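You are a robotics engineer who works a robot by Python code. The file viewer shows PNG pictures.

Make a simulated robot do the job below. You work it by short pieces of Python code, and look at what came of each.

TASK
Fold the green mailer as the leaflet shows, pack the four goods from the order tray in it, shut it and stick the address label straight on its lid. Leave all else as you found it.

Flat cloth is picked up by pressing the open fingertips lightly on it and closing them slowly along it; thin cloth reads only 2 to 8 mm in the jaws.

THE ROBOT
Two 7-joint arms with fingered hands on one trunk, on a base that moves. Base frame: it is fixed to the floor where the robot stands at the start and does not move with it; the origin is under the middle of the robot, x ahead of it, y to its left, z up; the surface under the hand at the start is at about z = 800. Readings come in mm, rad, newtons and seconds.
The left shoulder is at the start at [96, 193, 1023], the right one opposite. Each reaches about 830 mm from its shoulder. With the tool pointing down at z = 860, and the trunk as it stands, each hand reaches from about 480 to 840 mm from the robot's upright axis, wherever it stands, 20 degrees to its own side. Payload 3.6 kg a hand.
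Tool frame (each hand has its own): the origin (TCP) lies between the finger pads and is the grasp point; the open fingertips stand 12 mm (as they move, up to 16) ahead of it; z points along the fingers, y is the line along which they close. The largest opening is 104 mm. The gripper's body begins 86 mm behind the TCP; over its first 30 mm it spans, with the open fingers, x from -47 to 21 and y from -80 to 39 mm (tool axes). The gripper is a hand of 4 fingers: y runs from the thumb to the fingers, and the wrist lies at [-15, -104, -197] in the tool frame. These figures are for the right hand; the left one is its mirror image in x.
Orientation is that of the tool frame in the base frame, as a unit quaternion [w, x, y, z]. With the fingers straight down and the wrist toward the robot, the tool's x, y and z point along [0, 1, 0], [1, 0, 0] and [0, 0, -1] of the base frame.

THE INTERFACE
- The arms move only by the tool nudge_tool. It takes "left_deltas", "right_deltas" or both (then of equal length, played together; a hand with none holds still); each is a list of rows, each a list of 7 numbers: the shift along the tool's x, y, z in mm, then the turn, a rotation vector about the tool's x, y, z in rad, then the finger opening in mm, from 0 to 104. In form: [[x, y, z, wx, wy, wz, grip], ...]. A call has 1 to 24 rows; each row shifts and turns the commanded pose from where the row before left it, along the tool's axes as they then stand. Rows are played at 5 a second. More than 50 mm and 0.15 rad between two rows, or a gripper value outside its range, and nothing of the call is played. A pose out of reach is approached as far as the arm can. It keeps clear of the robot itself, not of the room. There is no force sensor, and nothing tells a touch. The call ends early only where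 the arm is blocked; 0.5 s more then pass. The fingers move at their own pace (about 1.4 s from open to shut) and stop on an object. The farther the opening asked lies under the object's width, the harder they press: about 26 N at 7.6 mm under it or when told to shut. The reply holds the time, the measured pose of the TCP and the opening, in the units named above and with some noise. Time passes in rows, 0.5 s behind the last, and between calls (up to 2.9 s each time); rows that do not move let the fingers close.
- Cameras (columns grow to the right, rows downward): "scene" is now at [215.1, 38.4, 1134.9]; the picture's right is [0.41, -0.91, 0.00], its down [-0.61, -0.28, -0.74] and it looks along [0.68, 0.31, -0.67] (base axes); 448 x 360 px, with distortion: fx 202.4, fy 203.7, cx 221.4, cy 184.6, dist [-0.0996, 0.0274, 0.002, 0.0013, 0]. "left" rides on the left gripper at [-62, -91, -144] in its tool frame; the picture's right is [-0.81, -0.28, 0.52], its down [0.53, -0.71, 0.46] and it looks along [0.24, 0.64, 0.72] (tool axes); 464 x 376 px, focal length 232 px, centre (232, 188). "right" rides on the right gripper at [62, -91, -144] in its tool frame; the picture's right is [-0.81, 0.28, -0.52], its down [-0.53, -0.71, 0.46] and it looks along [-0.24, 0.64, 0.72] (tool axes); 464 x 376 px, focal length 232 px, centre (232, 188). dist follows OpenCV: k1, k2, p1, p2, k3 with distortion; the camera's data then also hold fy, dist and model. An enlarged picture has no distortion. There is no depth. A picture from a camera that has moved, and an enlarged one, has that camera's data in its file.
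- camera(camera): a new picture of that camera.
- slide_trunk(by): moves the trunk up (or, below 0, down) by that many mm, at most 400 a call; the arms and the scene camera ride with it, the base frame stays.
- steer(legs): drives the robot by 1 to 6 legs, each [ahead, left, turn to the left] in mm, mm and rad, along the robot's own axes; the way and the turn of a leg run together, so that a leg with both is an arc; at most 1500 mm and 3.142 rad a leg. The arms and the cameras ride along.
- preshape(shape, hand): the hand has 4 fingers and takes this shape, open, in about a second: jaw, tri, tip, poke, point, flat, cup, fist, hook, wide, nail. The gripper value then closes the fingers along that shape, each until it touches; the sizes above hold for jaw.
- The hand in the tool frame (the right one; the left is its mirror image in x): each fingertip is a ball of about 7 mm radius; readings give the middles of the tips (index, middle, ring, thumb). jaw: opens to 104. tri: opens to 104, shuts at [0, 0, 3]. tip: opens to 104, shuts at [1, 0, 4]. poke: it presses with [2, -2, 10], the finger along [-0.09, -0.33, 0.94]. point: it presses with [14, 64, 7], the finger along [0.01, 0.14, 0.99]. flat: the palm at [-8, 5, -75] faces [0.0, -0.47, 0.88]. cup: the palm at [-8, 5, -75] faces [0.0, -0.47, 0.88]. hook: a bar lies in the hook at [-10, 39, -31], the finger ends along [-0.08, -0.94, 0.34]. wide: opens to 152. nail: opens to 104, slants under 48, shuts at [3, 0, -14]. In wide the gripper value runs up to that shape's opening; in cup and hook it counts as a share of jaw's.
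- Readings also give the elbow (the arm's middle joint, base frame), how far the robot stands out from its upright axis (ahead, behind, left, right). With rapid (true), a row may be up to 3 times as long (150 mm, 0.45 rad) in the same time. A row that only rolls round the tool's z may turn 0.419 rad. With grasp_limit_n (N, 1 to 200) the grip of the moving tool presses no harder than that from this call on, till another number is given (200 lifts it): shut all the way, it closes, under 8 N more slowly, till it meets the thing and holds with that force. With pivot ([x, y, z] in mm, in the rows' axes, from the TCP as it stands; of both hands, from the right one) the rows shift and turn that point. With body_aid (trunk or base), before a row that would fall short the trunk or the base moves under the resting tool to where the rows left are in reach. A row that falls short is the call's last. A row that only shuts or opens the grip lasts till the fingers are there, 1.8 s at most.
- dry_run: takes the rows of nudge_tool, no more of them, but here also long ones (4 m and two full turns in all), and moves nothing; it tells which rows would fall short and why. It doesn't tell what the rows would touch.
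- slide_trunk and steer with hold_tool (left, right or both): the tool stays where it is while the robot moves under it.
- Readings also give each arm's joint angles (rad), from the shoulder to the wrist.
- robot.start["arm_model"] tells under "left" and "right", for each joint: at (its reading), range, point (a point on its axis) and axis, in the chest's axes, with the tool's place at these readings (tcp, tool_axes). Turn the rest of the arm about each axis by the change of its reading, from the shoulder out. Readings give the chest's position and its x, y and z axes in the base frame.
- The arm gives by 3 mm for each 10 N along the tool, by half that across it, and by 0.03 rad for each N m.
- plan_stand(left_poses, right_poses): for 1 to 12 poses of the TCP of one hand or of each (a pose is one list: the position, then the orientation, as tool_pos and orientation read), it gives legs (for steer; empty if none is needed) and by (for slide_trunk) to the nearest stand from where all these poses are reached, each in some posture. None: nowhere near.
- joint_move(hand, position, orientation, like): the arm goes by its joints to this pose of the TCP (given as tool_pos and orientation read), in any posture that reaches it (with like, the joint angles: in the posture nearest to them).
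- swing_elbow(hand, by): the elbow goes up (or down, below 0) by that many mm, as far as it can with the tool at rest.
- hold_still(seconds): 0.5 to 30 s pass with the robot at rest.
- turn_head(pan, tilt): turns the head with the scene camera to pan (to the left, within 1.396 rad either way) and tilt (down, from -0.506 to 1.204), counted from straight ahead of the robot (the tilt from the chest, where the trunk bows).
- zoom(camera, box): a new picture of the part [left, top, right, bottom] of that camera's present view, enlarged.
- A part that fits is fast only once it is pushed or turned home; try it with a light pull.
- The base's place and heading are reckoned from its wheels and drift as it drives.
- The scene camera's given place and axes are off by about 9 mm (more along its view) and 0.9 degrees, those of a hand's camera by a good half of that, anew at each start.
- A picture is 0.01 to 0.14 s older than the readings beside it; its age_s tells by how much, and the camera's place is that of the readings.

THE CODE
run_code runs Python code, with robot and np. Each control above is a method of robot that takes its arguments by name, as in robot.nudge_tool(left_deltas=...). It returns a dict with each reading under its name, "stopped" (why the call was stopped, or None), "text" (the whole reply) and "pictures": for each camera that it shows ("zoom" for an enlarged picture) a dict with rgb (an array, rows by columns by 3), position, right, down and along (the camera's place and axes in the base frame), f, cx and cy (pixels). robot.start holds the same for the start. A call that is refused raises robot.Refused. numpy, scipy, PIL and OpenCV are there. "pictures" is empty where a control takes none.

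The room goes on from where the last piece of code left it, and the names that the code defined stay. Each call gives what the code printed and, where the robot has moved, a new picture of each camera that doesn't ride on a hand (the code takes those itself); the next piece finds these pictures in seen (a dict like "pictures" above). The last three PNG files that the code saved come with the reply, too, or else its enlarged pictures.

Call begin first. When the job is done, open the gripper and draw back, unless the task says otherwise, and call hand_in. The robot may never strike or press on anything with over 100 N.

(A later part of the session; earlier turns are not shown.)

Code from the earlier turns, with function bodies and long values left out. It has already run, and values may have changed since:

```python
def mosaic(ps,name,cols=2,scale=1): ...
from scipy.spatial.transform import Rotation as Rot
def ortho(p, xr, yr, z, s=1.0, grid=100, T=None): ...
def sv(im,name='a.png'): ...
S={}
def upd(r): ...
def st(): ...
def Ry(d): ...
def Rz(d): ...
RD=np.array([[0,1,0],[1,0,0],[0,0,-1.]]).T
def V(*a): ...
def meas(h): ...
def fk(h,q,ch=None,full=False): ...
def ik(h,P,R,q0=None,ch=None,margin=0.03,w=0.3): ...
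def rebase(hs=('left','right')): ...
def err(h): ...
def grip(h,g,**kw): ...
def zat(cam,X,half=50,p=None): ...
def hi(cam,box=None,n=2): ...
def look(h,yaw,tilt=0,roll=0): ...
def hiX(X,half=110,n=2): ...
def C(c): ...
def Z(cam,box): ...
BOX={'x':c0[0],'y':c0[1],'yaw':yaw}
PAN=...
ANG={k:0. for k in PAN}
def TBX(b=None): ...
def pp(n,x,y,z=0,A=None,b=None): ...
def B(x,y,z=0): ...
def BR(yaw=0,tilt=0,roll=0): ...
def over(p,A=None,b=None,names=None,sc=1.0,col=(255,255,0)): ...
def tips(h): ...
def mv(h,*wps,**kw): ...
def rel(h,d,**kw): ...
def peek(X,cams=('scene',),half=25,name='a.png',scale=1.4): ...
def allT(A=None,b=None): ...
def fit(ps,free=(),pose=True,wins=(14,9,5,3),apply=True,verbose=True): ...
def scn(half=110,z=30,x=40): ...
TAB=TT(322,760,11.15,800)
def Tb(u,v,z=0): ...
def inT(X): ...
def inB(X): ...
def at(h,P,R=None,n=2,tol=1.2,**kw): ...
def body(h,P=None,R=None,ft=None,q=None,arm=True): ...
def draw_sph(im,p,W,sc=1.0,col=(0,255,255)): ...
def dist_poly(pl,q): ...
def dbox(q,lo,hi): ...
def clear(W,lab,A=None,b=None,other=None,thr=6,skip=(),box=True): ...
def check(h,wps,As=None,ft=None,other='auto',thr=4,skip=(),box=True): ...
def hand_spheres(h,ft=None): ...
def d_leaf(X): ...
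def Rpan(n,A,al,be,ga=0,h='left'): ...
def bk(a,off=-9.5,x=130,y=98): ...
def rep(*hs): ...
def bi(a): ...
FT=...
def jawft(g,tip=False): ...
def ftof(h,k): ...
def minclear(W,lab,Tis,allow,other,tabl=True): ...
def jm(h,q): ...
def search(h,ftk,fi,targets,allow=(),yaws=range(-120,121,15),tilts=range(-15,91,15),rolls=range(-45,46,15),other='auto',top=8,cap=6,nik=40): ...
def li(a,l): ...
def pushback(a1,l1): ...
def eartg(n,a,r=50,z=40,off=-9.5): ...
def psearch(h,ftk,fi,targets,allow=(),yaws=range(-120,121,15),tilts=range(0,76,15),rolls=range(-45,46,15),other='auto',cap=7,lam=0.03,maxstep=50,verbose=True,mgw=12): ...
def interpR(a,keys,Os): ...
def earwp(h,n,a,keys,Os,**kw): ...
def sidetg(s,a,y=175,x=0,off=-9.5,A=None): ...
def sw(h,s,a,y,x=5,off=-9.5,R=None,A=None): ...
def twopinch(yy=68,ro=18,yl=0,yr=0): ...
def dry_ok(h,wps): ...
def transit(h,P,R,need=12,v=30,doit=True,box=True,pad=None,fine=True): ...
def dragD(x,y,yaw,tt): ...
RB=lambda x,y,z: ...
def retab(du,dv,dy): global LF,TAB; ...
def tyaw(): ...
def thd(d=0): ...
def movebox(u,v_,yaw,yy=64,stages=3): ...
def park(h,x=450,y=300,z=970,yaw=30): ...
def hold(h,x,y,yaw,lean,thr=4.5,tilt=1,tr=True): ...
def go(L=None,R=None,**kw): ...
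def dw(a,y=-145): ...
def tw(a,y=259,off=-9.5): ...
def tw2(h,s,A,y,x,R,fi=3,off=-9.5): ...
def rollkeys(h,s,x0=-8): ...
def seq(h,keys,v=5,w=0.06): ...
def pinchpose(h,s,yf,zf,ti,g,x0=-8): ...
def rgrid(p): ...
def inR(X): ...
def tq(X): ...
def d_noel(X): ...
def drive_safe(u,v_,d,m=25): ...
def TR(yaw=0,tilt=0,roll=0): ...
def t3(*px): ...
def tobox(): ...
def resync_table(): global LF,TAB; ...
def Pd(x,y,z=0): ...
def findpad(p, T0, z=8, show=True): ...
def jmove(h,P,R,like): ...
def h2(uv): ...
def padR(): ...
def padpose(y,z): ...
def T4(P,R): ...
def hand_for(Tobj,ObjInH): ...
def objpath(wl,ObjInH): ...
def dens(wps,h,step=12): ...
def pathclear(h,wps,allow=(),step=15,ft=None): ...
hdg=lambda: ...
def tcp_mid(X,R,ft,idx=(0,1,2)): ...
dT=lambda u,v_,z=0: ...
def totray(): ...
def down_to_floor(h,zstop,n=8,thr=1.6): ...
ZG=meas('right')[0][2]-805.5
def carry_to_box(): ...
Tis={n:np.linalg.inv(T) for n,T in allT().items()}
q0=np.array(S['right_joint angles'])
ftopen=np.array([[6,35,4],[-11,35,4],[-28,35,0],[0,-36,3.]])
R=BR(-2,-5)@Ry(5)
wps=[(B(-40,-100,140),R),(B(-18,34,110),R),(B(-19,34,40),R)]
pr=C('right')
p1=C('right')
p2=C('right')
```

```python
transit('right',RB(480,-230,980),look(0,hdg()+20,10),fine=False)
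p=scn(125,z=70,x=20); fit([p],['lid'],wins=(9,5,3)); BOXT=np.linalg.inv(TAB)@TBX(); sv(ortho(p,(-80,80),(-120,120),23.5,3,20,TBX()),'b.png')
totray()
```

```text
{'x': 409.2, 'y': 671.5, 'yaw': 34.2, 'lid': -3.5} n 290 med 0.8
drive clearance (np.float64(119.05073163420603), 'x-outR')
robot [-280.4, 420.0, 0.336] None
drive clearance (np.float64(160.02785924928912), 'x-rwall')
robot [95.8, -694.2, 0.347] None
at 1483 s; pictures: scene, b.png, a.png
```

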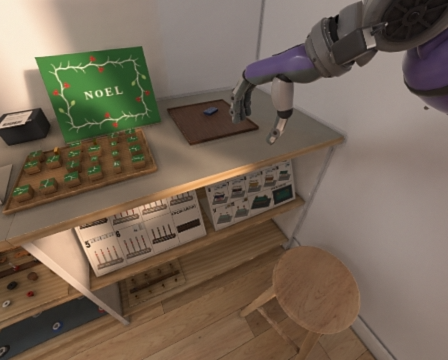

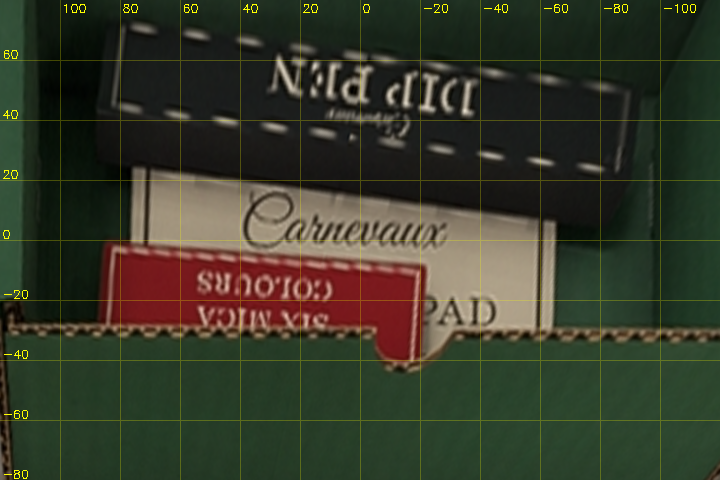

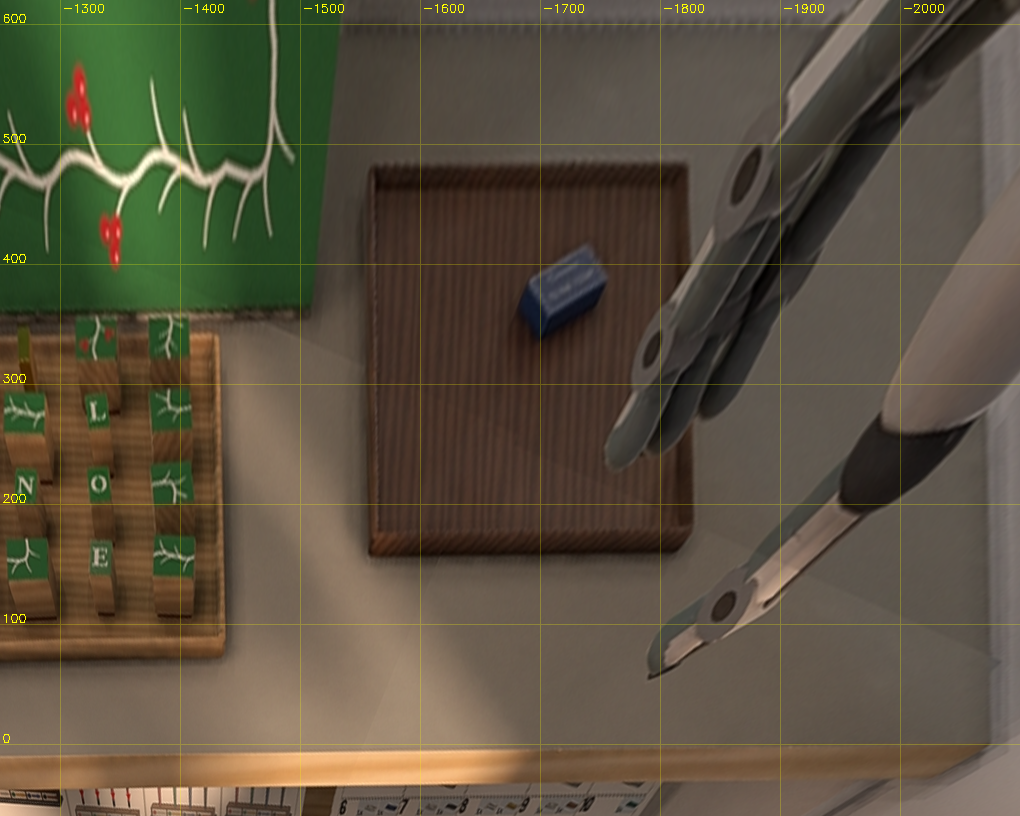

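```python
drive_safe(-365,-1378,-3)
grip('right',48,grasp_limit_n=10)
transit('right',Tb(345,-1740,90),TR(31,0))
pr=hi('right',None,2); p=hiX(Tb(350,-1700,10),50)
o=ortho(p,(280,450),(-1790,-1630),16.5,4,20,TAB);o2=ortho(pr,(280,450),(-1790,-1630),16.5,4,20,TAB); sv(np.hstack([o,o2]),'a.png'); print(np.array(S['right_fingertips']),S['right_joint angles'])
```

```text
drive clearance (np.float64(145.74495049041593), 'x-rwall')
robot [318.0, -617.2, 0.282] None
right at [1105.2 -728.8  888.7] [-1.3 -0.8 -1.3] [ 0.1 -0.  -0.1]
[[  5.8  30.5   3.6]
 [-11.1  30.8   3.4]
 [-26.3  32.   -0.3]
 [ -0.2 -31.6   2.1]] [2.154, 0.602, -1.082, 0.578, 1.559, -1.272, -0.688]
at 1490 s; pictures: scene, a.png
```

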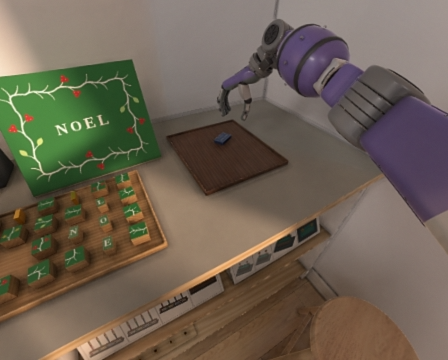

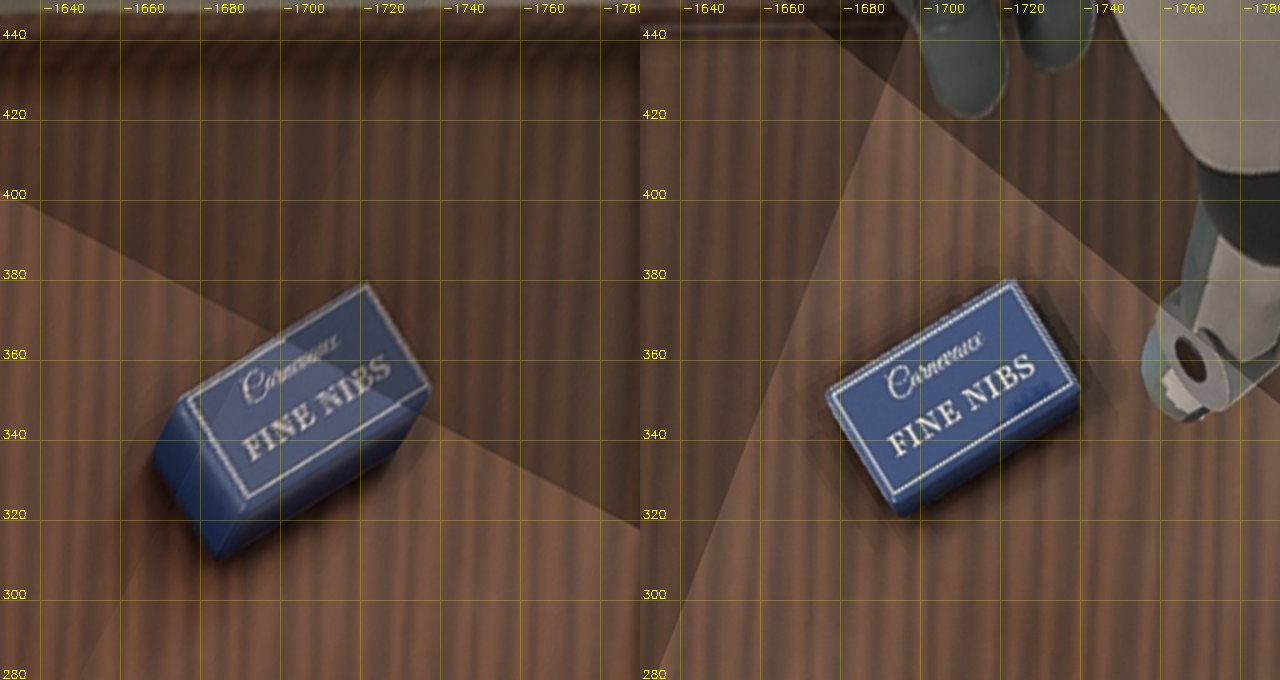

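```python
R=TR(31.5,0)@Ry(4)
c=V(352.5,-1707.5,0)+4*V(-np.sin(np.radians(31.5)),np.cos(np.radians(31.5)),0)
print(dry_ok('right',[(Tb(c[0],c[1],38),R),(Tb(c[0],c[1],16),R)]))
at('right',Tb(c[0],c[1],38),R,v=10)
mv('right',(Tb(c[0],c[1],21),R),v=5)
down_to_floor('right',15.5)
rel('right',(0,0,1.8),quiet=True)
print(grip('right',0,grasp_limit_n=10)); print(np.array(S['right_fingertips']),err('right'),tips('right')[:,2]-800)
ZG=meas('right')[0][2]-805.5
rel('right',(0,0,22),v=5)
upd(robot.hold_still(seconds=2)); print(S['right_width'],np.array(S['right_fingertips']))
peek(Tb(352,-1707,35),('scene','right'),half=25)
```

```text
(True, 'every row is in reach')
right at [1100.2 -692.5  840.2] [ 0.3 -0.2  2.2] [0.2 0.1 0.3]
right [1099.8 -692.4  820.9] err [-0.1 -0.1 -0.1] [0.2 0.1 0.3] w 48.0
0.8 [17.5 16.5 19.  18.4]
2.3 [17.8 16.8 19.3 18.7]
0.5 [14.8 13.8 16.4 15.7]
1.3 [14.5 13.4 16.1 15.3]
2.8 [14.8 14.1 16.5 15.5]
30.8
[[  5.6  21.2   3.9]
 [-11.   20.6   4.2]
 [-26.6  18.5   0.6]
 [  1.2 -23.9   2.8]] (array([ 0.043, -0.175,  2.3  ]), array([ 0.04 , -0.002,  0.349])) [15.615 14.15  16.645 16.378]
right [1100.2 -692.4  840.6] err [ 0.3 -0.1  1.8] [ 0.  -0.   0.3] w 30.2
30.1 [[  5.6  21.2   3.9]
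 [-10.9  20.4   3.8]
 [-27.6  19.   -0.1]
 [  0.4 -23.7   2.3]]
at 1502 s; pictures: scene, a.png
```

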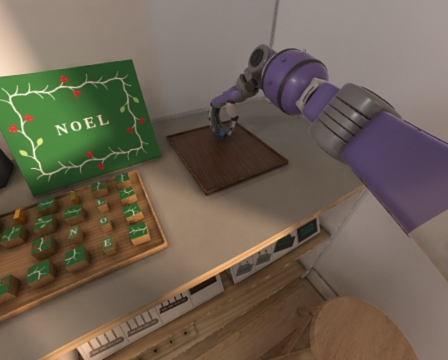

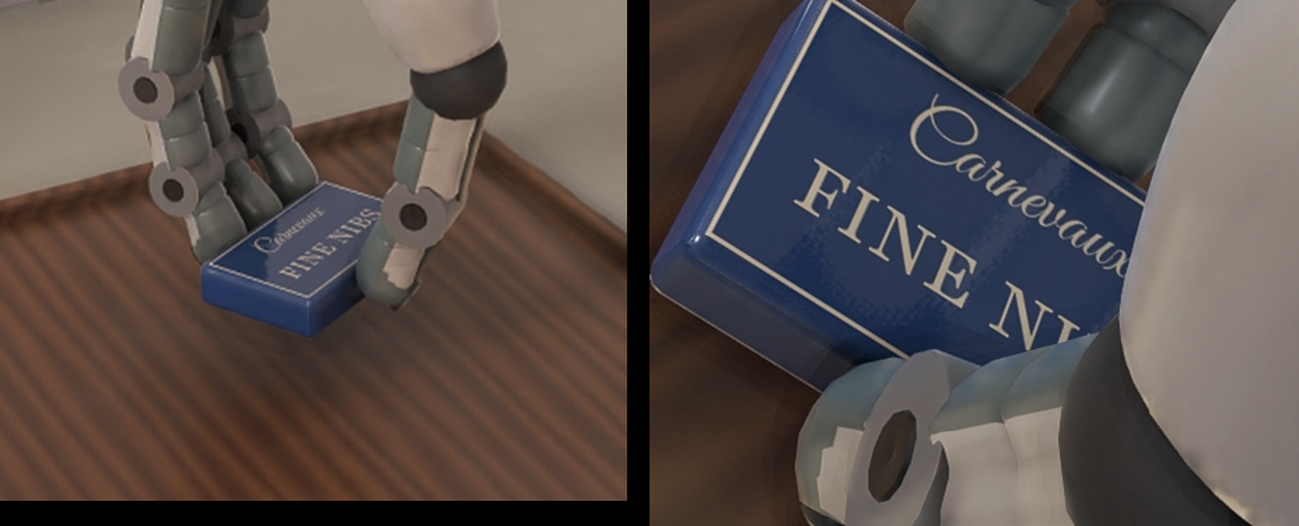

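```python
box=[200,170,300,251]
a=Z('right',box)
upd(robot.nudge_tool(right_deltas=[[0,0,-12,0,0,0,0],[0,0,12,0,0,0,0],[0,-15,-12,0,0,0,0],[0,15,12,0,0,0,0],[15,0,-12,0,0,0,0],[-15,0,12,0,0,0,0]]))
upd(robot.hold_still(seconds=8)); print(S['right_width'],np.array(S['right_fingertips']))
b=Z('right',box); mosaic([a,b],'a.png',cols=2,scale=1.4)
```

```text
30.1 [[  6.   20.3   3.4]
 [-10.9  20.4   3.8]
 [-27.2  18.6  -0.1]
 [  0.8 -24.    3.5]]
at 1512 s; pictures: scene, a.png
```

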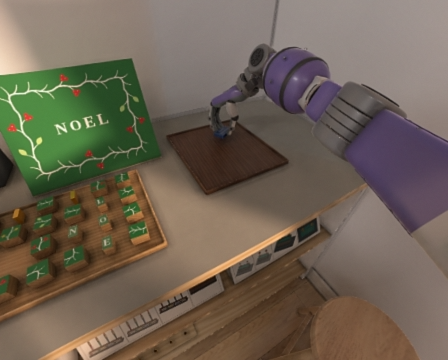

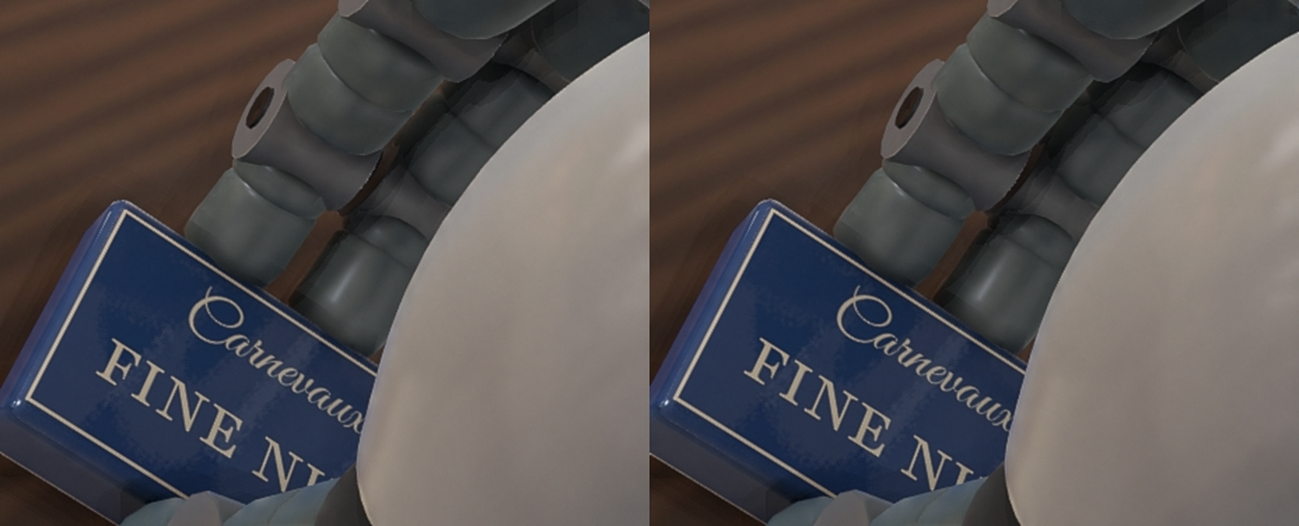

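```python
p=carry_to_box()
resync_table(); sv(ortho(p,(-60,300),(-450,60),0,1.8,50,TAB),'b.png')
```

```text
['t1-table 108', 't1-table 120', 't1-table 132', 't1-table 144', 't1-table 155', 'fore-rwall 154']
[ 2.23  1.28 -1.1   2.09  1.64 -1.37  0.44]
(True, 'every row is in reach')
right [ 845.2 -706.4  982. ] err [ 2.1 -2.   2. ] [-0.2 -0.4  0.6] w 29.9
drive clearance (np.float64(155.3404882978889), 'x-rwall')
robot [118.2, -683.7, 0.334] None
29.9 29.9
drive clearance (np.float64(167.810327001803), 'x-rwall')
robot [-267.6, 456.5, 0.343] None
drive clearance (np.float64(114.41730216154437), 'x-front')
robot [-168.5, 464.0, 0.439] None
{'x': 377.4, 'y': 686.6, 'yaw': 35.8} n 311 med 0.78
29.2
drift [-30.3  20.6] 1.61
at 1534 s; pictures: scene, a.png, b.png
```

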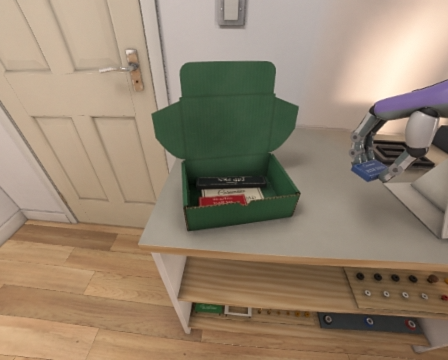

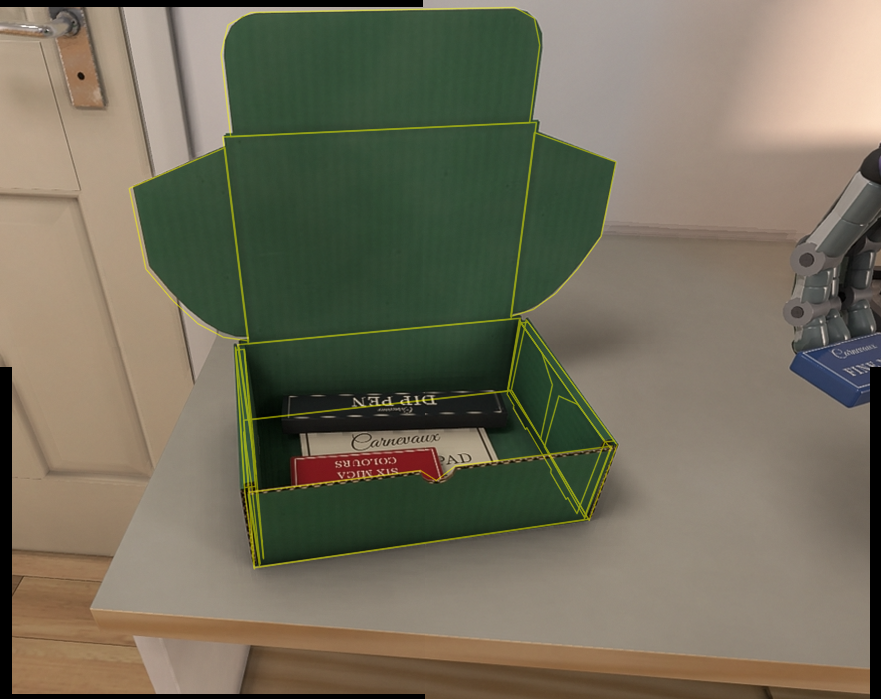

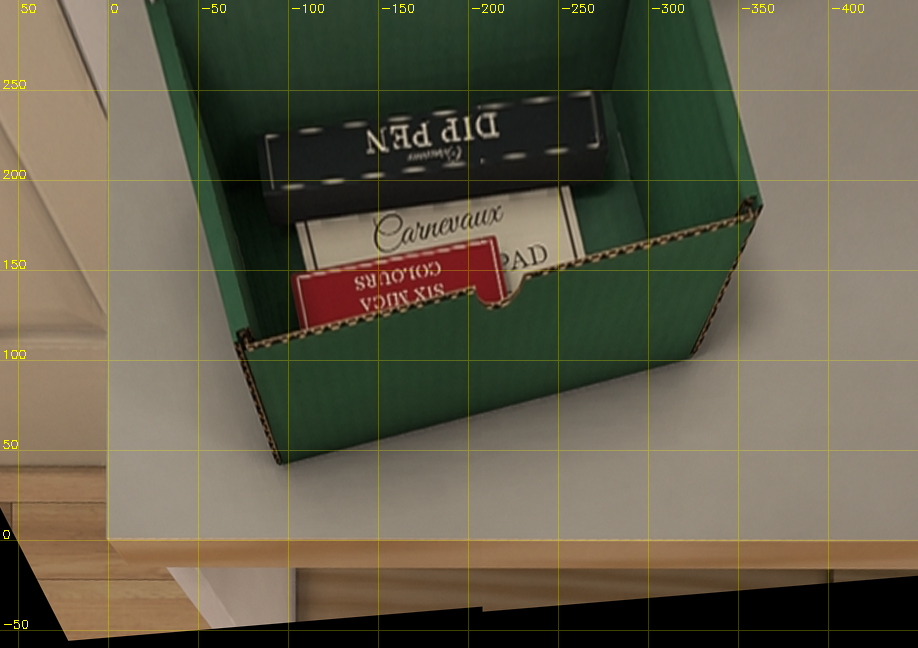

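```python
R=BR(-2,-2)@Ry(3)
wps=[(B(-40,-100,140),R),(B(-16,-50,110),R),(B(-16,-50,40),R)]
pathclear('right',wps+[(B(-16,-50,22),R)],step=20); print(dry_ok('right',wps))
mv('right',*wps[:2],v=15,w=0.07)
pr=C('right'); sv(over(pr),'b.png')
mv('right',(B(-16,-50,75),R),v=10); at('right',*wps[2],v=8)
peek(B(-20,-50,20),('scene','right'),half=70)
```

```text
['t0-outR 102', 't0-outR 90', 't0-spR 79', 't0-spR 72', 't0-spR 66', 't1-spR 59', 't1-spR 53', 't1-spR 47', 't2-spR 42', 't2-spR 39', 't2-inR 41', 't2-inR 30', 'f3-front 25', 'f3-front 17', 'f3-front 15', 't1-base 9']
[ 2.12  0.71 -1.53  1.87  1.   -1.23  1.12]
(True, 'every row is in reach')
right [394.1 638.2 911.5] err [0.4 1.5 0. ] [ 0.2 -0.1  0.1] w 28.5
right [393.4 636.9 875.8] err [-0.3  0.2 -0.7] [ 0.2 -0.1  0.1] w 28.0
right at [392.3 637.1 842.9] [-1.4  0.4  1.4] [ 0.   0.1 -0.4]
at 1540 s; pictures: scene, b.png, a.png
```

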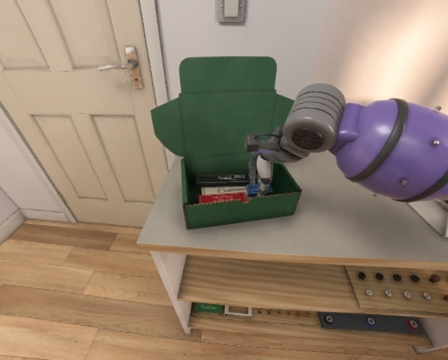

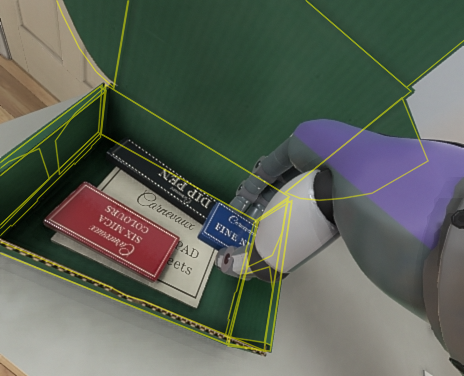

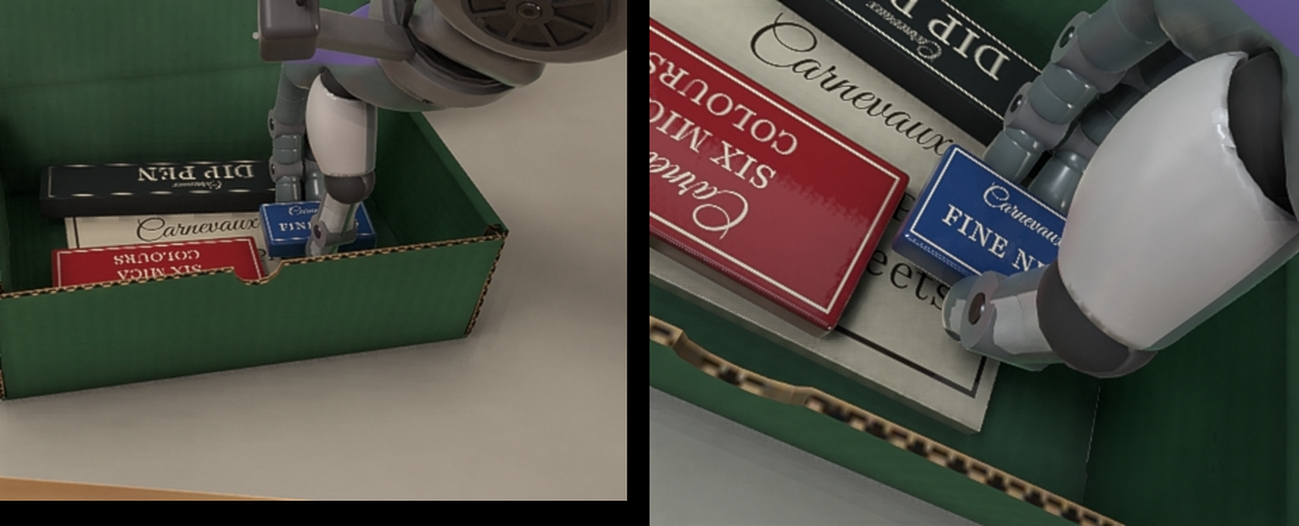

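```python
mv('right',(B(-20,-49,27),R),v=5,quiet=True)
for i in range(5):
    rel('right',(0,0,-1.2),quiet=True); e=err('right')[0][2]; print(round(e,1),np.round([inB(w)[2] for w in tips('right')],1))
    if e>2.2: break
rel('right',(0,0,1),quiet=True)
print(grip('right',40))
rel('right',V(0,0,25),v=6,quiet=True)
mv('right',(B(-15,-30,125),R),v=15)
mv('right',(B(-10,-70,170),R),v=15)
p2=hi('right',[0,60,330,376],2); sv(p2['rgb'],'a.png')
transit('right',RB(450,-300,1020),look(0,hdg()+20,10),fine=False)
p=scn(125,z=70,x=20); fit([p],['lid'],wins=(9,5,3)); BOXT=np.linalg.inv(TAB)@TBX(); sv(p['rgb'],'b.png')
```

```text
2.4 [24.  23.2 26.2 26.3]
38.2
right [380.8 653.8 929.5] err [-2.   0.3  3. ] [ 0.2  0.1 -0.3] w 37.9
right [409.  623.5 973.3] err [-1.3 -0.5  1.8] [ 0.2 -0.  -0.4] w 37.9
{'x': 377.4, 'y': 686.7, 'yaw': 35.8, 'lid': -3.7} n 286 med 0.8
at 1551 s; pictures: scene, a.png, b.png
```

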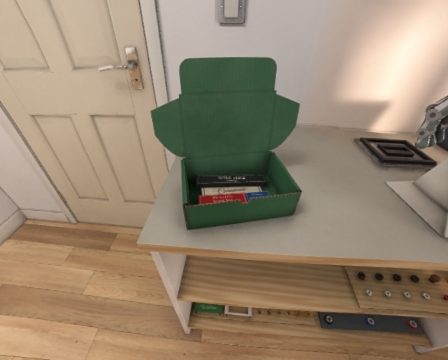

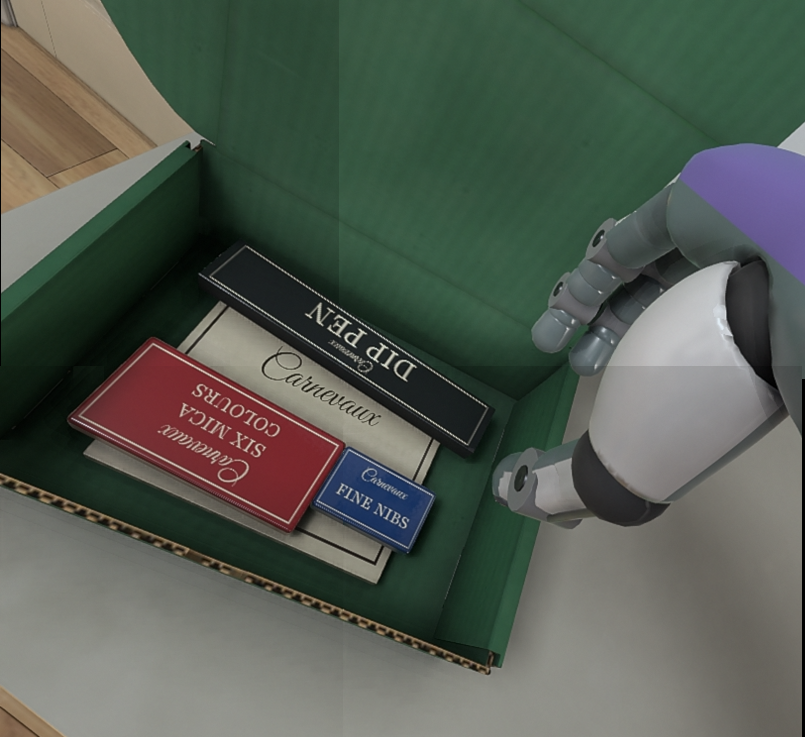

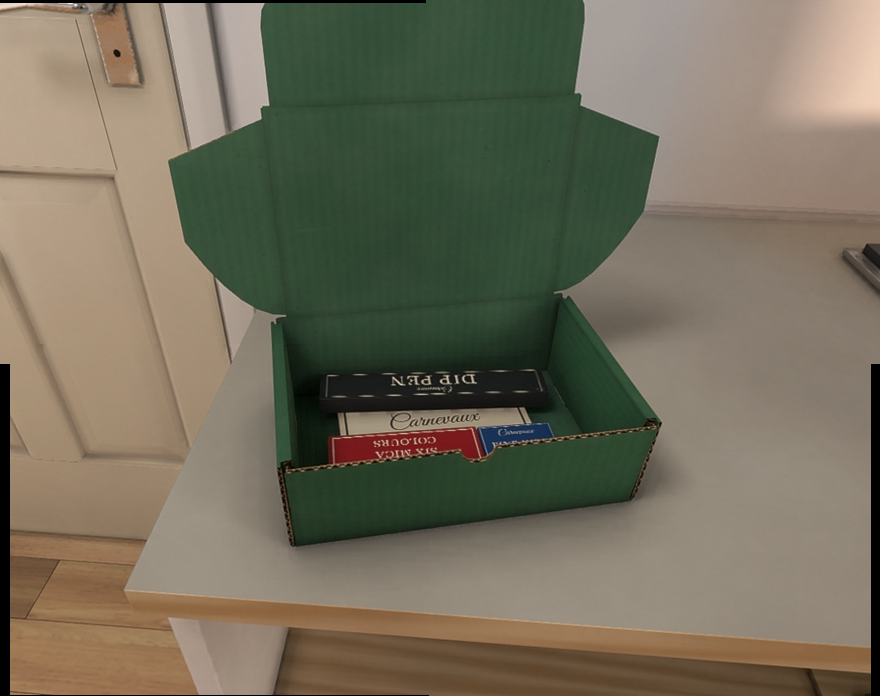

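```python
upd(robot.turn_head(pan=-0.85,tilt=0.4))
transit('right',RB(430,-330,1180),look(0,hdg()+10,35),fine=False)
p=C('scene'); sv(p['rgb'],'c.png')
ps=[zat('scene',Tb(110,v_,70),26) for v_ in (-665,-755,-845,-935,-1025)]
mosaic(ps,'a.png',cols=3,scale=1.4)
for n in ('lid','tuck','dustL','dustR','back','front','inL'): print(n,PAN[n])
print(FT)
```

```text
lid ('back', (149.5, 0), (1, 0), [(149.5, -107), (298.5, -107), (298.5, 107), (149.5, 107)])
tuck ('lid', (298.5, 0), (1, 0), [(298.5, -102), (345, -102), (360, -96), (366, -82), (366, 82), (360, 96), (345, 102), (298.5, 102)])
dustL ('lid', (0, 106.5), (0, 1), [(152, 106.5), (157, 125), (170, 142), (190, 157), (215, 171), (270, 171), (292, 106.5)])
dustR ('lid', (0, -106.5), (0, -1), [(152, -106.5), (157, -125), (170, -142), (190, -157), (215, -171), (270, -171), (292, -106.5)])
back ('base', (76.5, 0), (1, 0), [(76.5, -115), (149.5, -115), (149.5, 115), (76.5, 115)])
front ('base', (-76.5, 0), (-1, 0), [(-76.5, -115), (-150, -115), (-150, -11), (-139, 0), (-150, 11), (-150, 115), (-76.5, 115)])
inL ('spL', (0, 197.5), (0, 1), [(-73.5, 197.5), (-71, 269), (-55, 269), (-54, 272), (-26, 272), (-25, 269), (25, 269), (26, 272), (54, 272), (55, 269), (71, 269), (73.5, 197.5)])
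{'tip0': [[3.2, 1.6, 3.6], [-8.6, -2.8, -48.9], [-25, -7.8, -57.4], [0.3, -6.8, 2.2]], 'jaw0': [[6.4, 3.6, 4.2], [-10.8, 2.3, 3.6], [-26.8, 5.1, -0.4], [-1, -7.1, 2.7]], 'jaw104': [[6, 58.4, 2.5], [-11.4, 59.3, 3.7], [-28.3, 58.3, -0.5], [-0.2, -58.6, 1.9]], 'poke': [[-0.2, 10.4, 6.8], [-9, -3, -42.8], [-24.8, -6.2, -50.4], [35.5, 40.4, -30.6]], 'point': [[13.4, 60.9, 1.7], [-9.6, -8.5, -52.3], [-24.9, -9.8, -57.1], [18, 33, -28.8]], 'flat': [[11.3, 92.6, -20], [-10.7, 100.9, -16], [-32.1, 92.2, -18.5], [47.9, 51.5, -44.5]], 'nail50': [[0.5, 25.1, -12.1], [-9.0, -2.9, -50.1], [-24.7, -6.6, -57.6], [1.0, -25.7, -12.3]]}
at 1555 s; pictures: scene, c.png, a.png
```

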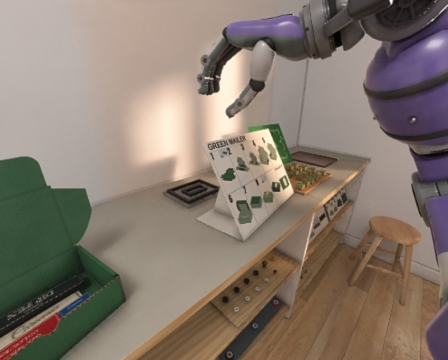

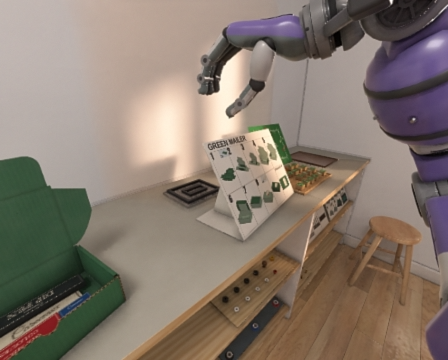

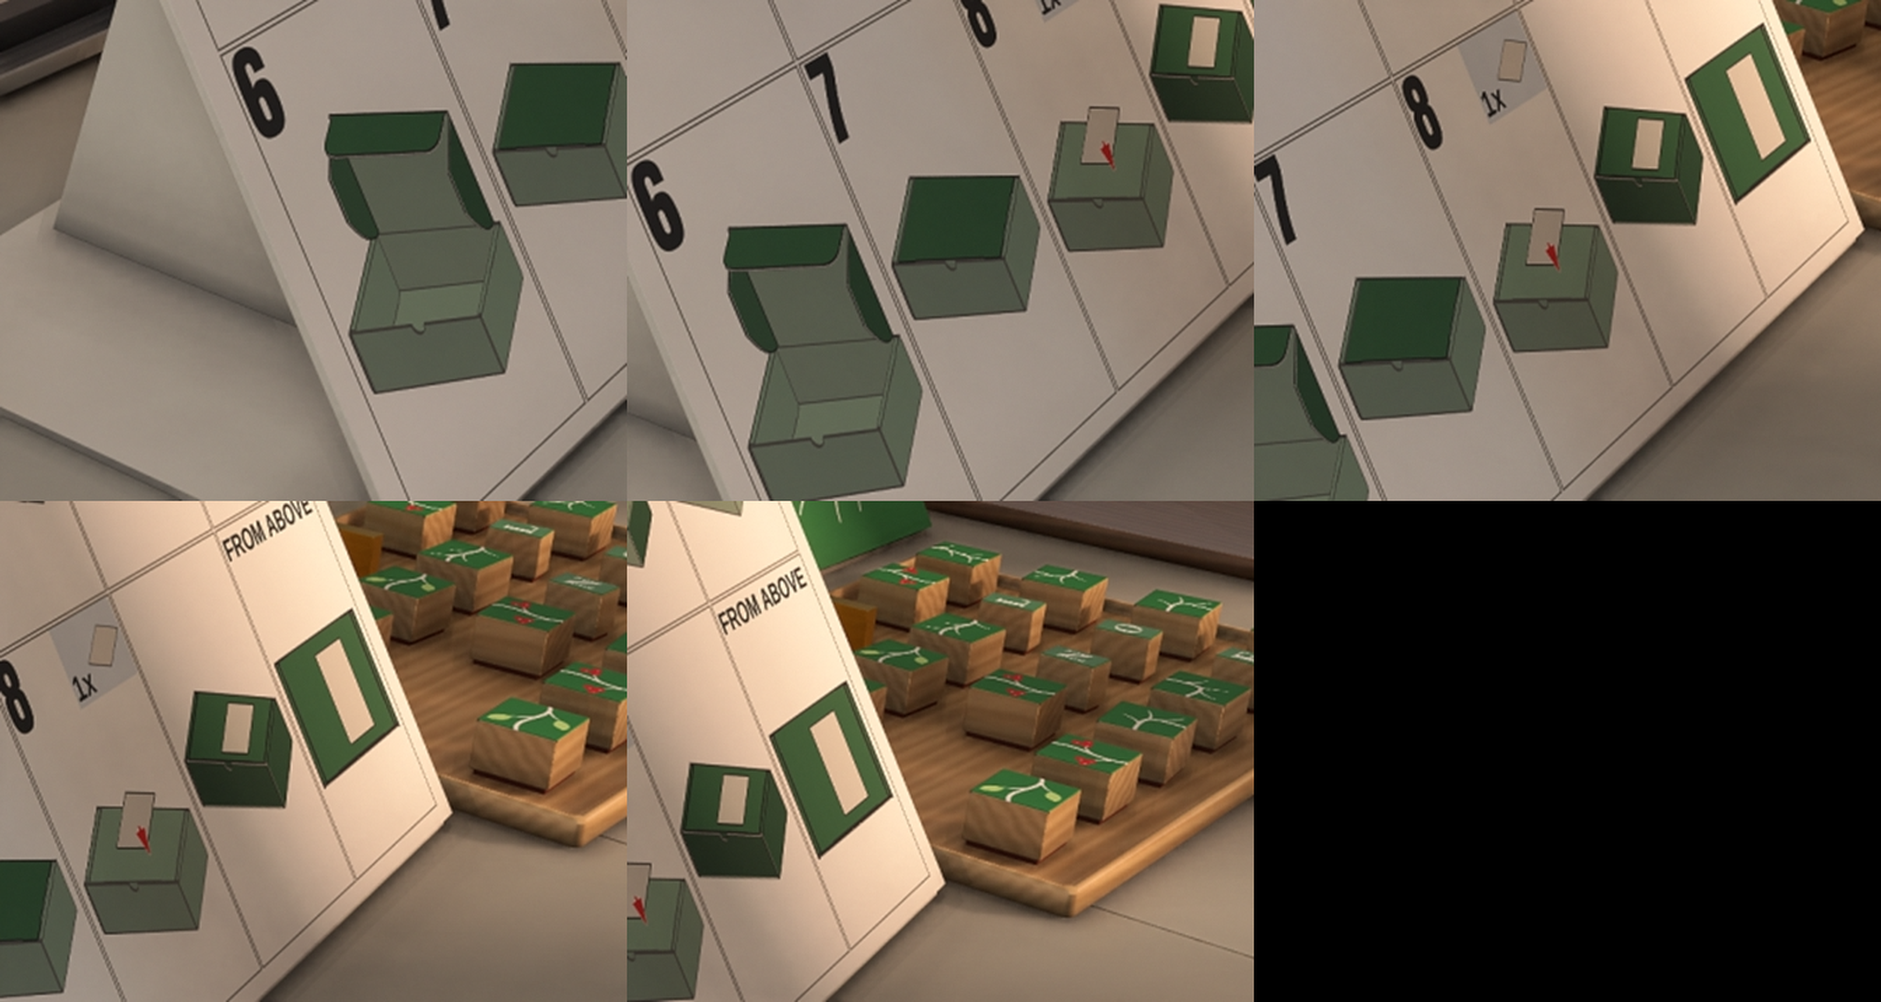

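```python
print([ (j['range']) for j in robot.start['arm_model']['left']['joints']] if 'joints' in robot.start['arm_model']['left'] else robot.start['arm_model']['left'])
print(inB(V(*S['robot x, y, heading'][:2],0)), hdg()-BOX['yaw'], inB(fk('left',S['left_joint angles'],full=True)[2][1]))
```

```text
{'at': [2.25619, 1.22033, -0.59568, 2.19458, 1.64427, -2.0101, 0.89291], 'range': [[-1.15192, 2.96706], [-0.40143, 2.56563], [-2.56563, 2.56563], [0.03491, 2.51327], [-2.86234, 2.86234], [-2.00713, 2.00713], [-3.00197, 3.00197]], 'point': [[20.0, 124.6, 0.0], [20.0, 192.6, 0.0], [44.9, 280.5, 20.3], [99.6, 480.0, 96.2], [80.9, 434.0, 179.2], [32.0, 295.9, 309.2], [84.8, 295.9, 293.8]], 'axis': [[0.0, -1.0, 0.0], [-0.633, 0.0, 0.7741], [-0.2658, -0.9392, -0.2174], [0.957, -0.2843, 0.0578], [0.2495, 0.705, -0.6639], [-0.2178, -0.6272, -0.7478], [-0.9601, 0.0, 0.2797]], 'slides': [False, False, False, False, False, False, False], 'tcp': [233.7, 280.9, 213.7], 'tool_axes': [[0.0, 1.0, -0.0001], [0.8012, 0.0001, 0.5984], [0.5984, 0.0, -0.8012]]}
[-573.01   138.805 -801.457] -10.656368741238044 [-445.     307.873  231.929]
at 1555 s; pictures: none, as the robot has not moved
```

```python
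upd(robot.turn_head(pan=0,tilt=0.7))
transit('right',RB(420,-300,1080),look(0,hdg()+20,25),fine=False)
u,v_,_=inT(B(-530,0,0)); print(u,v_)
drive_safe(u,v_,BOX['yaw']-tyaw())
upd(robot.slide_trunk(by=110)); rebase(); st()
p=scn(135,z=120,x=30); fit([p],['lid','tuck','dustL','dustR'],wins=(25,14,9,5,3)); sv(over(p),'a.png'); resync_table()
print(inB(V(*S['robot x, y, heading'][:2],0)), hdg()-BOX['yaw'], inB(fk('left',S['left_joint angles'],full=True)[2][1]),inB(p['position']))
```

```text
-367.5379420014479 -327.27293816981296
drive clearance (np.float64(92.04936229528688), 'x-leaflet')
robot [-49.3, 376.4, 0.627] None
time 1564.4; stopped None; left_tool_pos [55.9, 858.3, 1198.2]; left_orientation [0.156, 0.581, 0.771, 0.21]; left_width 26.6; right_tool_pos [461.2, 378.0, 1189.0]; right_orientation [0.066, 0.291, 0.932, 0.206]; right_width 37.9; robot x, y, heading [-49.3, 376.4, 0.627]; chest position [-1.6, 408.9, 1141.4]; trunk travel left (down, up) [-365.0, 171.0]; 
{'x': 378.4, 'y': 686.6, 'yaw': 35.2, 'lid': -3.6, 'tuck': 1.5, 'dustL': -2.8, 'dustR': -1.4} n 319 med 0.67
drift [3.1 1.2] -0.65
[-528.297   -7.316 -801.457] 0.7676832580278585 [-455.528  184.569  329.701] [-322.453   -0.674  442.909]
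at 1564 s; pictures: scene, a.png
```

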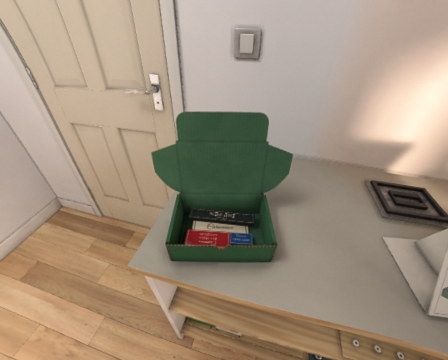

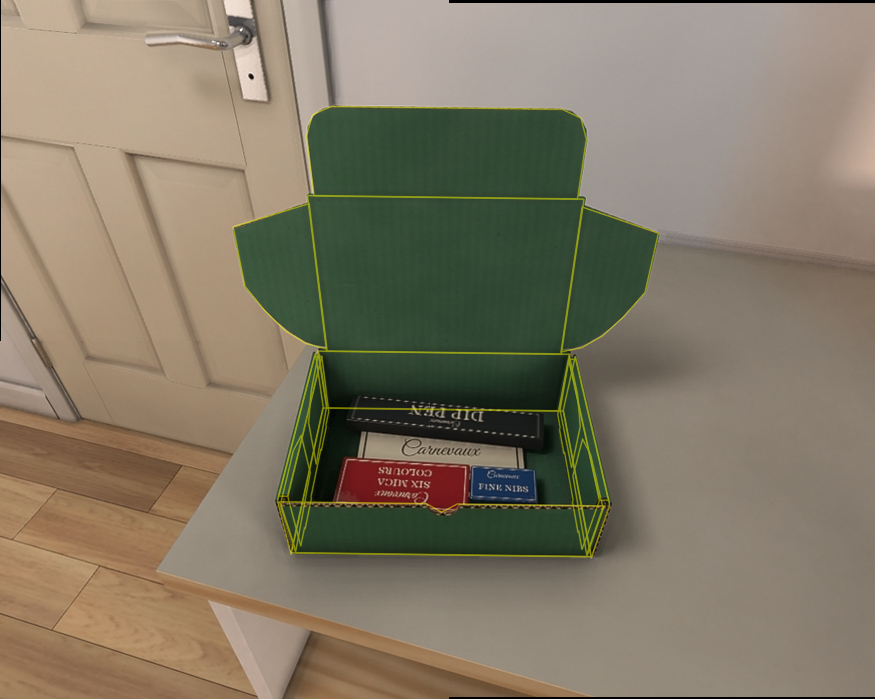

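```python
ANG.update(dustL=0,dustR=0,tuck=0)
def osearch(h,ftk,fi,targets,allow=(),Rs=None,other=None,cap=10,top=8,q6max=-0.3,extra=None):
    ft=ftof(h,ftk); hs=hand_spheres(h,ft); ref=ft[fi] if np.isscalar(fi) else np.array(fi,float); sx=1 if h=='right' else -1
    sh=fk(h,S[h+'_joint angles'],full=True)[2][1]
    TI=[{n:np.linalg.inv(T) for n,T in allT(A).items()} for X,A in targets]; res=[]
    for o in Rs:
        R=BR(*o); m=1e3; who=''
        for (X,A),Tis in zip(targets,TI):
            P=X-R@ref; d=np.linalg.norm(P+R@V(-15*sx,-104,-197)-sh)
            if d>585 or d<245: m=-99; break
            m_,w_=minclear(*body(h,P,R,hs,None),Tis,allow,other)
            if m_<m: m,who=m_,w_
            if m<0: break
        if m>=0: res.append((m,o,who))
    res.sort(key=lambda r:-min(r[0],cap)); out=[]
    for m,o,who in res[:250]:
        R=BR(*o); q=np.array(S[h+'_joint angles']); ok=True; mg=9; mm=m
        for i in sorted({0,len(targets)-1}):
            X,A=targets[i]; P=X-R@ref; q,e=ik(h,P,R,q)
            if e>1 or q[5]>q6max: ok=False; break
            mg=min(mg,jm(h,q)); m_,w_=minclear(*body(h,P,R,hs,q),TI[i],allow,other)
            if m_<mm: mm,who=m_,w_
        if ok: out.append((min(mm,cap)+15*min(mg,0.4)+3*min(-q[5],0.9)+(extra(o) if extra else 0),o,round(float(mm),1),who,round(mg,2),q.round(2)))
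    out.sort(key=lambda r:-r[0]); print(len(res),len(out))
    for r in out[:top]: print(r[1:])
    return out
LA=22
Xa=pp('lid',298.5-22,72,8,{'lid':LA}); print(inB(Xa))
tg=[(Xa,{'lid':LA,'tuck':t}) for t in (104,80,0)]
Rs=[(a,b,c) for a in range(-105,16,15) for b in range(0,91,15) for c in range(-90,1,15)]
o=osearch('left','point',0,tg,allow=[('t0','lid')],Rs=Rs)
```

```text
[ 30.238  72.    190.095]
6 6
((15, 45, -90), 2.6, 'f0-lid', 0.51, array([ 0.62,  0.11,  0.06,  1.69,  2.08, -0.86, -0.78]))
((0, 60, -75), 1.0, 'f0-lid', 0.6, array([ 0.76,  0.2 ,  0.04,  1.51,  2.16, -1.05, -1.06]))
((0, 75, -60), 1.0, 'f0-tuck', 0.41, array([ 0.72,  0.31, -0.12,  1.55,  2.45, -0.85, -1.6 ]))
((15, 30, -90), 1.3, 't3-tuck', 0.62, array([ 0.54,  0.27, -0.08,  1.89,  1.97, -0.55, -0.38]))
((15, 60, -75), 0.6, 'f0-tuck', 0.6, array([ 0.6 ,  0.2 , -0.03,  1.73,  2.2 , -0.7 , -1.2 ]))
((0, 45, -75), 0.0, 'f0-lid', 0.7, array([ 0.67,  0.29, -0.01,  1.73,  2.01, -0.85, -0.65]))
at 1564 s; pictures: none, as the robot has not moved
```

```python
def o_of(R):
    M=Rz(-BOX['yaw'])@R@RD.T; e=Rot.from_matrix(M).as_euler('ZYX',degrees=True); return (round(e[0]),round(-e[1]),round(e[2]))
rr=Rot.random(30000,random_state=1).as_matrix(); Bm=TBX()[:3,:3]
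zb=rr[:,:,2]@Bm
sel=(zb[:,1]<-0.3)&(zb[:,0]>0.05)&(np.abs(zb[:,2])<0.7)
sh=fk('left',S['left_joint angles'],full=True)[2][1]
wv=(rr@V(15,-165,-200))@Bm
sel&=(wv[:,2]>-90)&(wv[:,0]<0)
Rs=[o_of(R) for R in rr[sel]]; print(len(Rs))
for shp,fi,al in (('point',0,[('t0','lid')]),('jaw0',1,[('t0','lid'),('t1','lid'),('t2','lid')])):
  for dy,yy in ((24,85),(30,75)):
    Xa=pp('lid',298.5-dy,yy,8,{'lid':LA}); tg=[(Xa,{'lid':LA,'tuck':t}) for t in (104,70)]
    print(shp,dy,yy); o=osearch('left',shp,fi,tg,allow=al,Rs=Rs,top=4)
```

```text
2222
point 24 85
298 172
((-60, -56, -172), 8.0, 't0-lid', 0.61, array([ 0.84,  0.7 , -0.15,  1.91,  1.92, -0.93,  2.11]))
((-80, -54, 166), 8.0, 't3-dustL', 0.67, array([ 0.87,  0.64, -0.11,  1.85,  1.95, -1.02,  2.3 ]))
((-58, -61, -169), 7.9, 't3-dustL', 0.59, array([ 0.91,  0.77, -0.22,  1.92,  1.89, -0.92,  2.19]))
((-53, -46, -164), 7.6, 'f0-lid', 0.66, array([ 0.75,  0.6 , -0.11,  1.85,  2.06, -0.91,  1.79]))
point 30 75
101 64
((-51, -44, -156), 5.5, 'f0-lid', 0.74, array([ 0.81,  0.59, -0.15,  1.76,  2.12, -0.98,  1.61]))
((-32, -39, -139), 4.4, 'f0-lid', 0.64, array([ 0.73,  0.6 , -0.15,  1.87,  2.03, -0.83,  1.42]))
((-39, -47, -141), 4.0, 'f0-lid', 0.68, array([ 0.84,  0.66, -0.19,  1.83,  2.01, -0.95,  1.61]))
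((20, 37, -78), 5.2, 'f0-lid', 0.51, array([ 0.48,  0.23, -0.08,  2.  ,  1.61, -0.42, -0.32]))
jaw0 24 85
0 0
jaw0 30 75
0 0
at 1564 s; pictures: none, as the robot has not moved
```

```python
Xa=pp('lid',298.5-24,82,8,{'lid':LA}); tg=[(Xa,{'lid':LA,'tuck':t}) for t in (104,70,0)]
Rs=[(a,b,c) for a in range(-10,41,8) for b in range(20,76,8) for c in range(-100,-55,7)]
o=osearch('left','point',0,tg,allow=[('t0','lid')],Rs=Rs,top=8)
for oo in [o[0][1],o[1][1],(-60,-56,-172),(-53,-46,-164)]:
    R=BR(*oo); print(oo,'x',(Bm.T@R[:,0]).round(2),'y',(Bm.T@R[:,1]).round(2),'z',(Bm.T@R[:,2]).round(2),'wrist',inB(Xa+R@V(28,-165,-199)).round())
```

```text
101 91
((22, 52, -86), 5.3, 'f0-lid', 0.45, array([ 0.58,  0.05,  0.1 ,  1.73,  2.06, -0.8 , -0.98]))
((30, 60, -86), 5.2, 'wrist-table', 0.42, array([ 0.57,  0.02,  0.08,  1.71,  2.17, -0.76, -1.29]))
((22, 44, -86), 5.2, 'f0-lid', 0.42, array([ 0.53,  0.02,  0.11,  1.84,  1.88, -0.74, -0.72]))
((14, 68, -79), 4.7, 'f0-lid', 0.44, array([ 0.72,  0.04,  0.18,  1.52,  2.1 , -1.08, -1.26]))
((14, 60, -79), 4.4, 'f0-lid', 0.52, array([ 0.65,  0.12,  0.09,  1.64,  2.12, -0.9 , -1.12]))
((22, 60, -79), 4.7, 'f0-tuck', 0.44, array([ 0.58,  0.04,  0.11,  1.74,  2.06, -0.79, -1.16]))
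((30, 44, -93), 5.8, 'wrist-outL', 0.32, array([ 0.52, -0.08,  0.13,  1.8 ,  1.97, -0.74, -0.87]))
((22, 44, -93), 4.3, 'f0-lid', 0.41, array([ 0.58,  0.01,  0.12,  1.72,  2.03, -0.84, -0.8 ]))
(22, 52, -86) x [ 0.7   0.36 -0.61] y [0.57 0.23 0.79] z [ 0.42 -0.9  -0.04] wrist [-128.  234.   50.]
(30, 60, -86) x [ 0.71  0.49 -0.5 ] y [0.43 0.25 0.87] z [ 0.55 -0.83 -0.03] wrist [-130.  220.   38.]
(-60, -56, -172) x [-0.92 -0.4  -0.08] y [ 0.28 -0.48 -0.83] z [ 0.29 -0.78  0.55] wrist [-99. 306. 213.]
(-53, -46, -164) x [-0.89 -0.42 -0.19] y [ 0.42 -0.55 -0.72] z [ 0.2  -0.72  0.67] wrist [-102.  305.  169.]
at 1564 s; pictures: none, as the robot has not moved
```

```python
Xa=pp('lid',298.5-22,93,8,{'lid':LA}); tg=[(Xa,{'lid':LA,'tuck':t}) for t in (104,70,0)]
Rs=[(a,b,c) for a in range(-10,41,8) for b in range(-48,33,10) for c in range(-140,-75,10)]
o=osearch('left','point',0,tg,allow=[('t0','lid')],Rs=Rs,top=8)
for oo in [r[1] for r in o[:4]]:
    R=BR(*oo); print(oo,'x',(Bm.T@R[:,0]).round(2),'y',(Bm.T@R[:,1]).round(2),'z',(Bm.T@R[:,2]).round(2),'wrist',inB(Xa+R@V(28,-165,-199)).round())
```

```text
147 135
((-2, -18, -140), 5.8, 't0-dustL', 0.52, array([ 0.45,  0.3 , -0.16,  1.99,  2.3 , -0.37,  0.53]))
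((-10, -28, -140), 5.8, 't0-dustL', 0.44, array([ 0.5 ,  0.52, -0.2 ,  2.07,  2.01, -0.32,  1.12]))
((-10, -18, -140), 5.0, 't0-dustL', 0.59, array([ 0.5 ,  0.33, -0.11,  1.92,  2.26, -0.55,  0.67]))
((6, -8, -130), 4.6, 't0-dustL', 0.55, array([ 0.46,  0.15, -0.05,  1.92,  2.14, -0.54,  0.34]))
((-10, -48, -120), 3.8, 't0-dustL', 0.39, array([ 0.74,  0.7 , -0.11,  2.13,  1.49, -0.84,  1.96]))
((-10, -48, -130), 5.4, 't0-dustL', 0.31, array([ 0.65,  0.67, -0.12,  2.21,  1.3 , -0.69,  2.17]))
((-10, -38, -130), 5.0, 't0-dustL', 0.37, array([ 0.58,  0.63, -0.13,  2.15,  1.52, -0.53,  1.76]))
((-2, -18, -130), 4.6, 't0-dustL', 0.5, array([ 0.48,  0.38, -0.12,  2.01,  2.03, -0.45,  0.78]))
(-2, -18, -140) x [-0.23 -0.76 -0.61] y [ 0.95 -0.03 -0.31] z [ 0.21 -0.65  0.73] wrist [-176.  207.   79.]
(-10, -28, -140) x [-0.43 -0.7  -0.57] y [ 0.87 -0.15 -0.47] z [ 0.24 -0.7   0.68] wrist [-174.  237.  117.]
(-10, -18, -140) x [-0.33 -0.72 -0.61] y [ 0.94 -0.17 -0.31] z [ 0.12 -0.67  0.73] wrist [-158.  234.   79.]
(6, -8, -130) x [-0.04 -0.65 -0.76] y [ 0.98  0.1  -0.14] z [ 0.17 -0.75  0.64] wrist [-167.  207.   65.]
at 1564 s; pictures: none, as the robot has not moved
```

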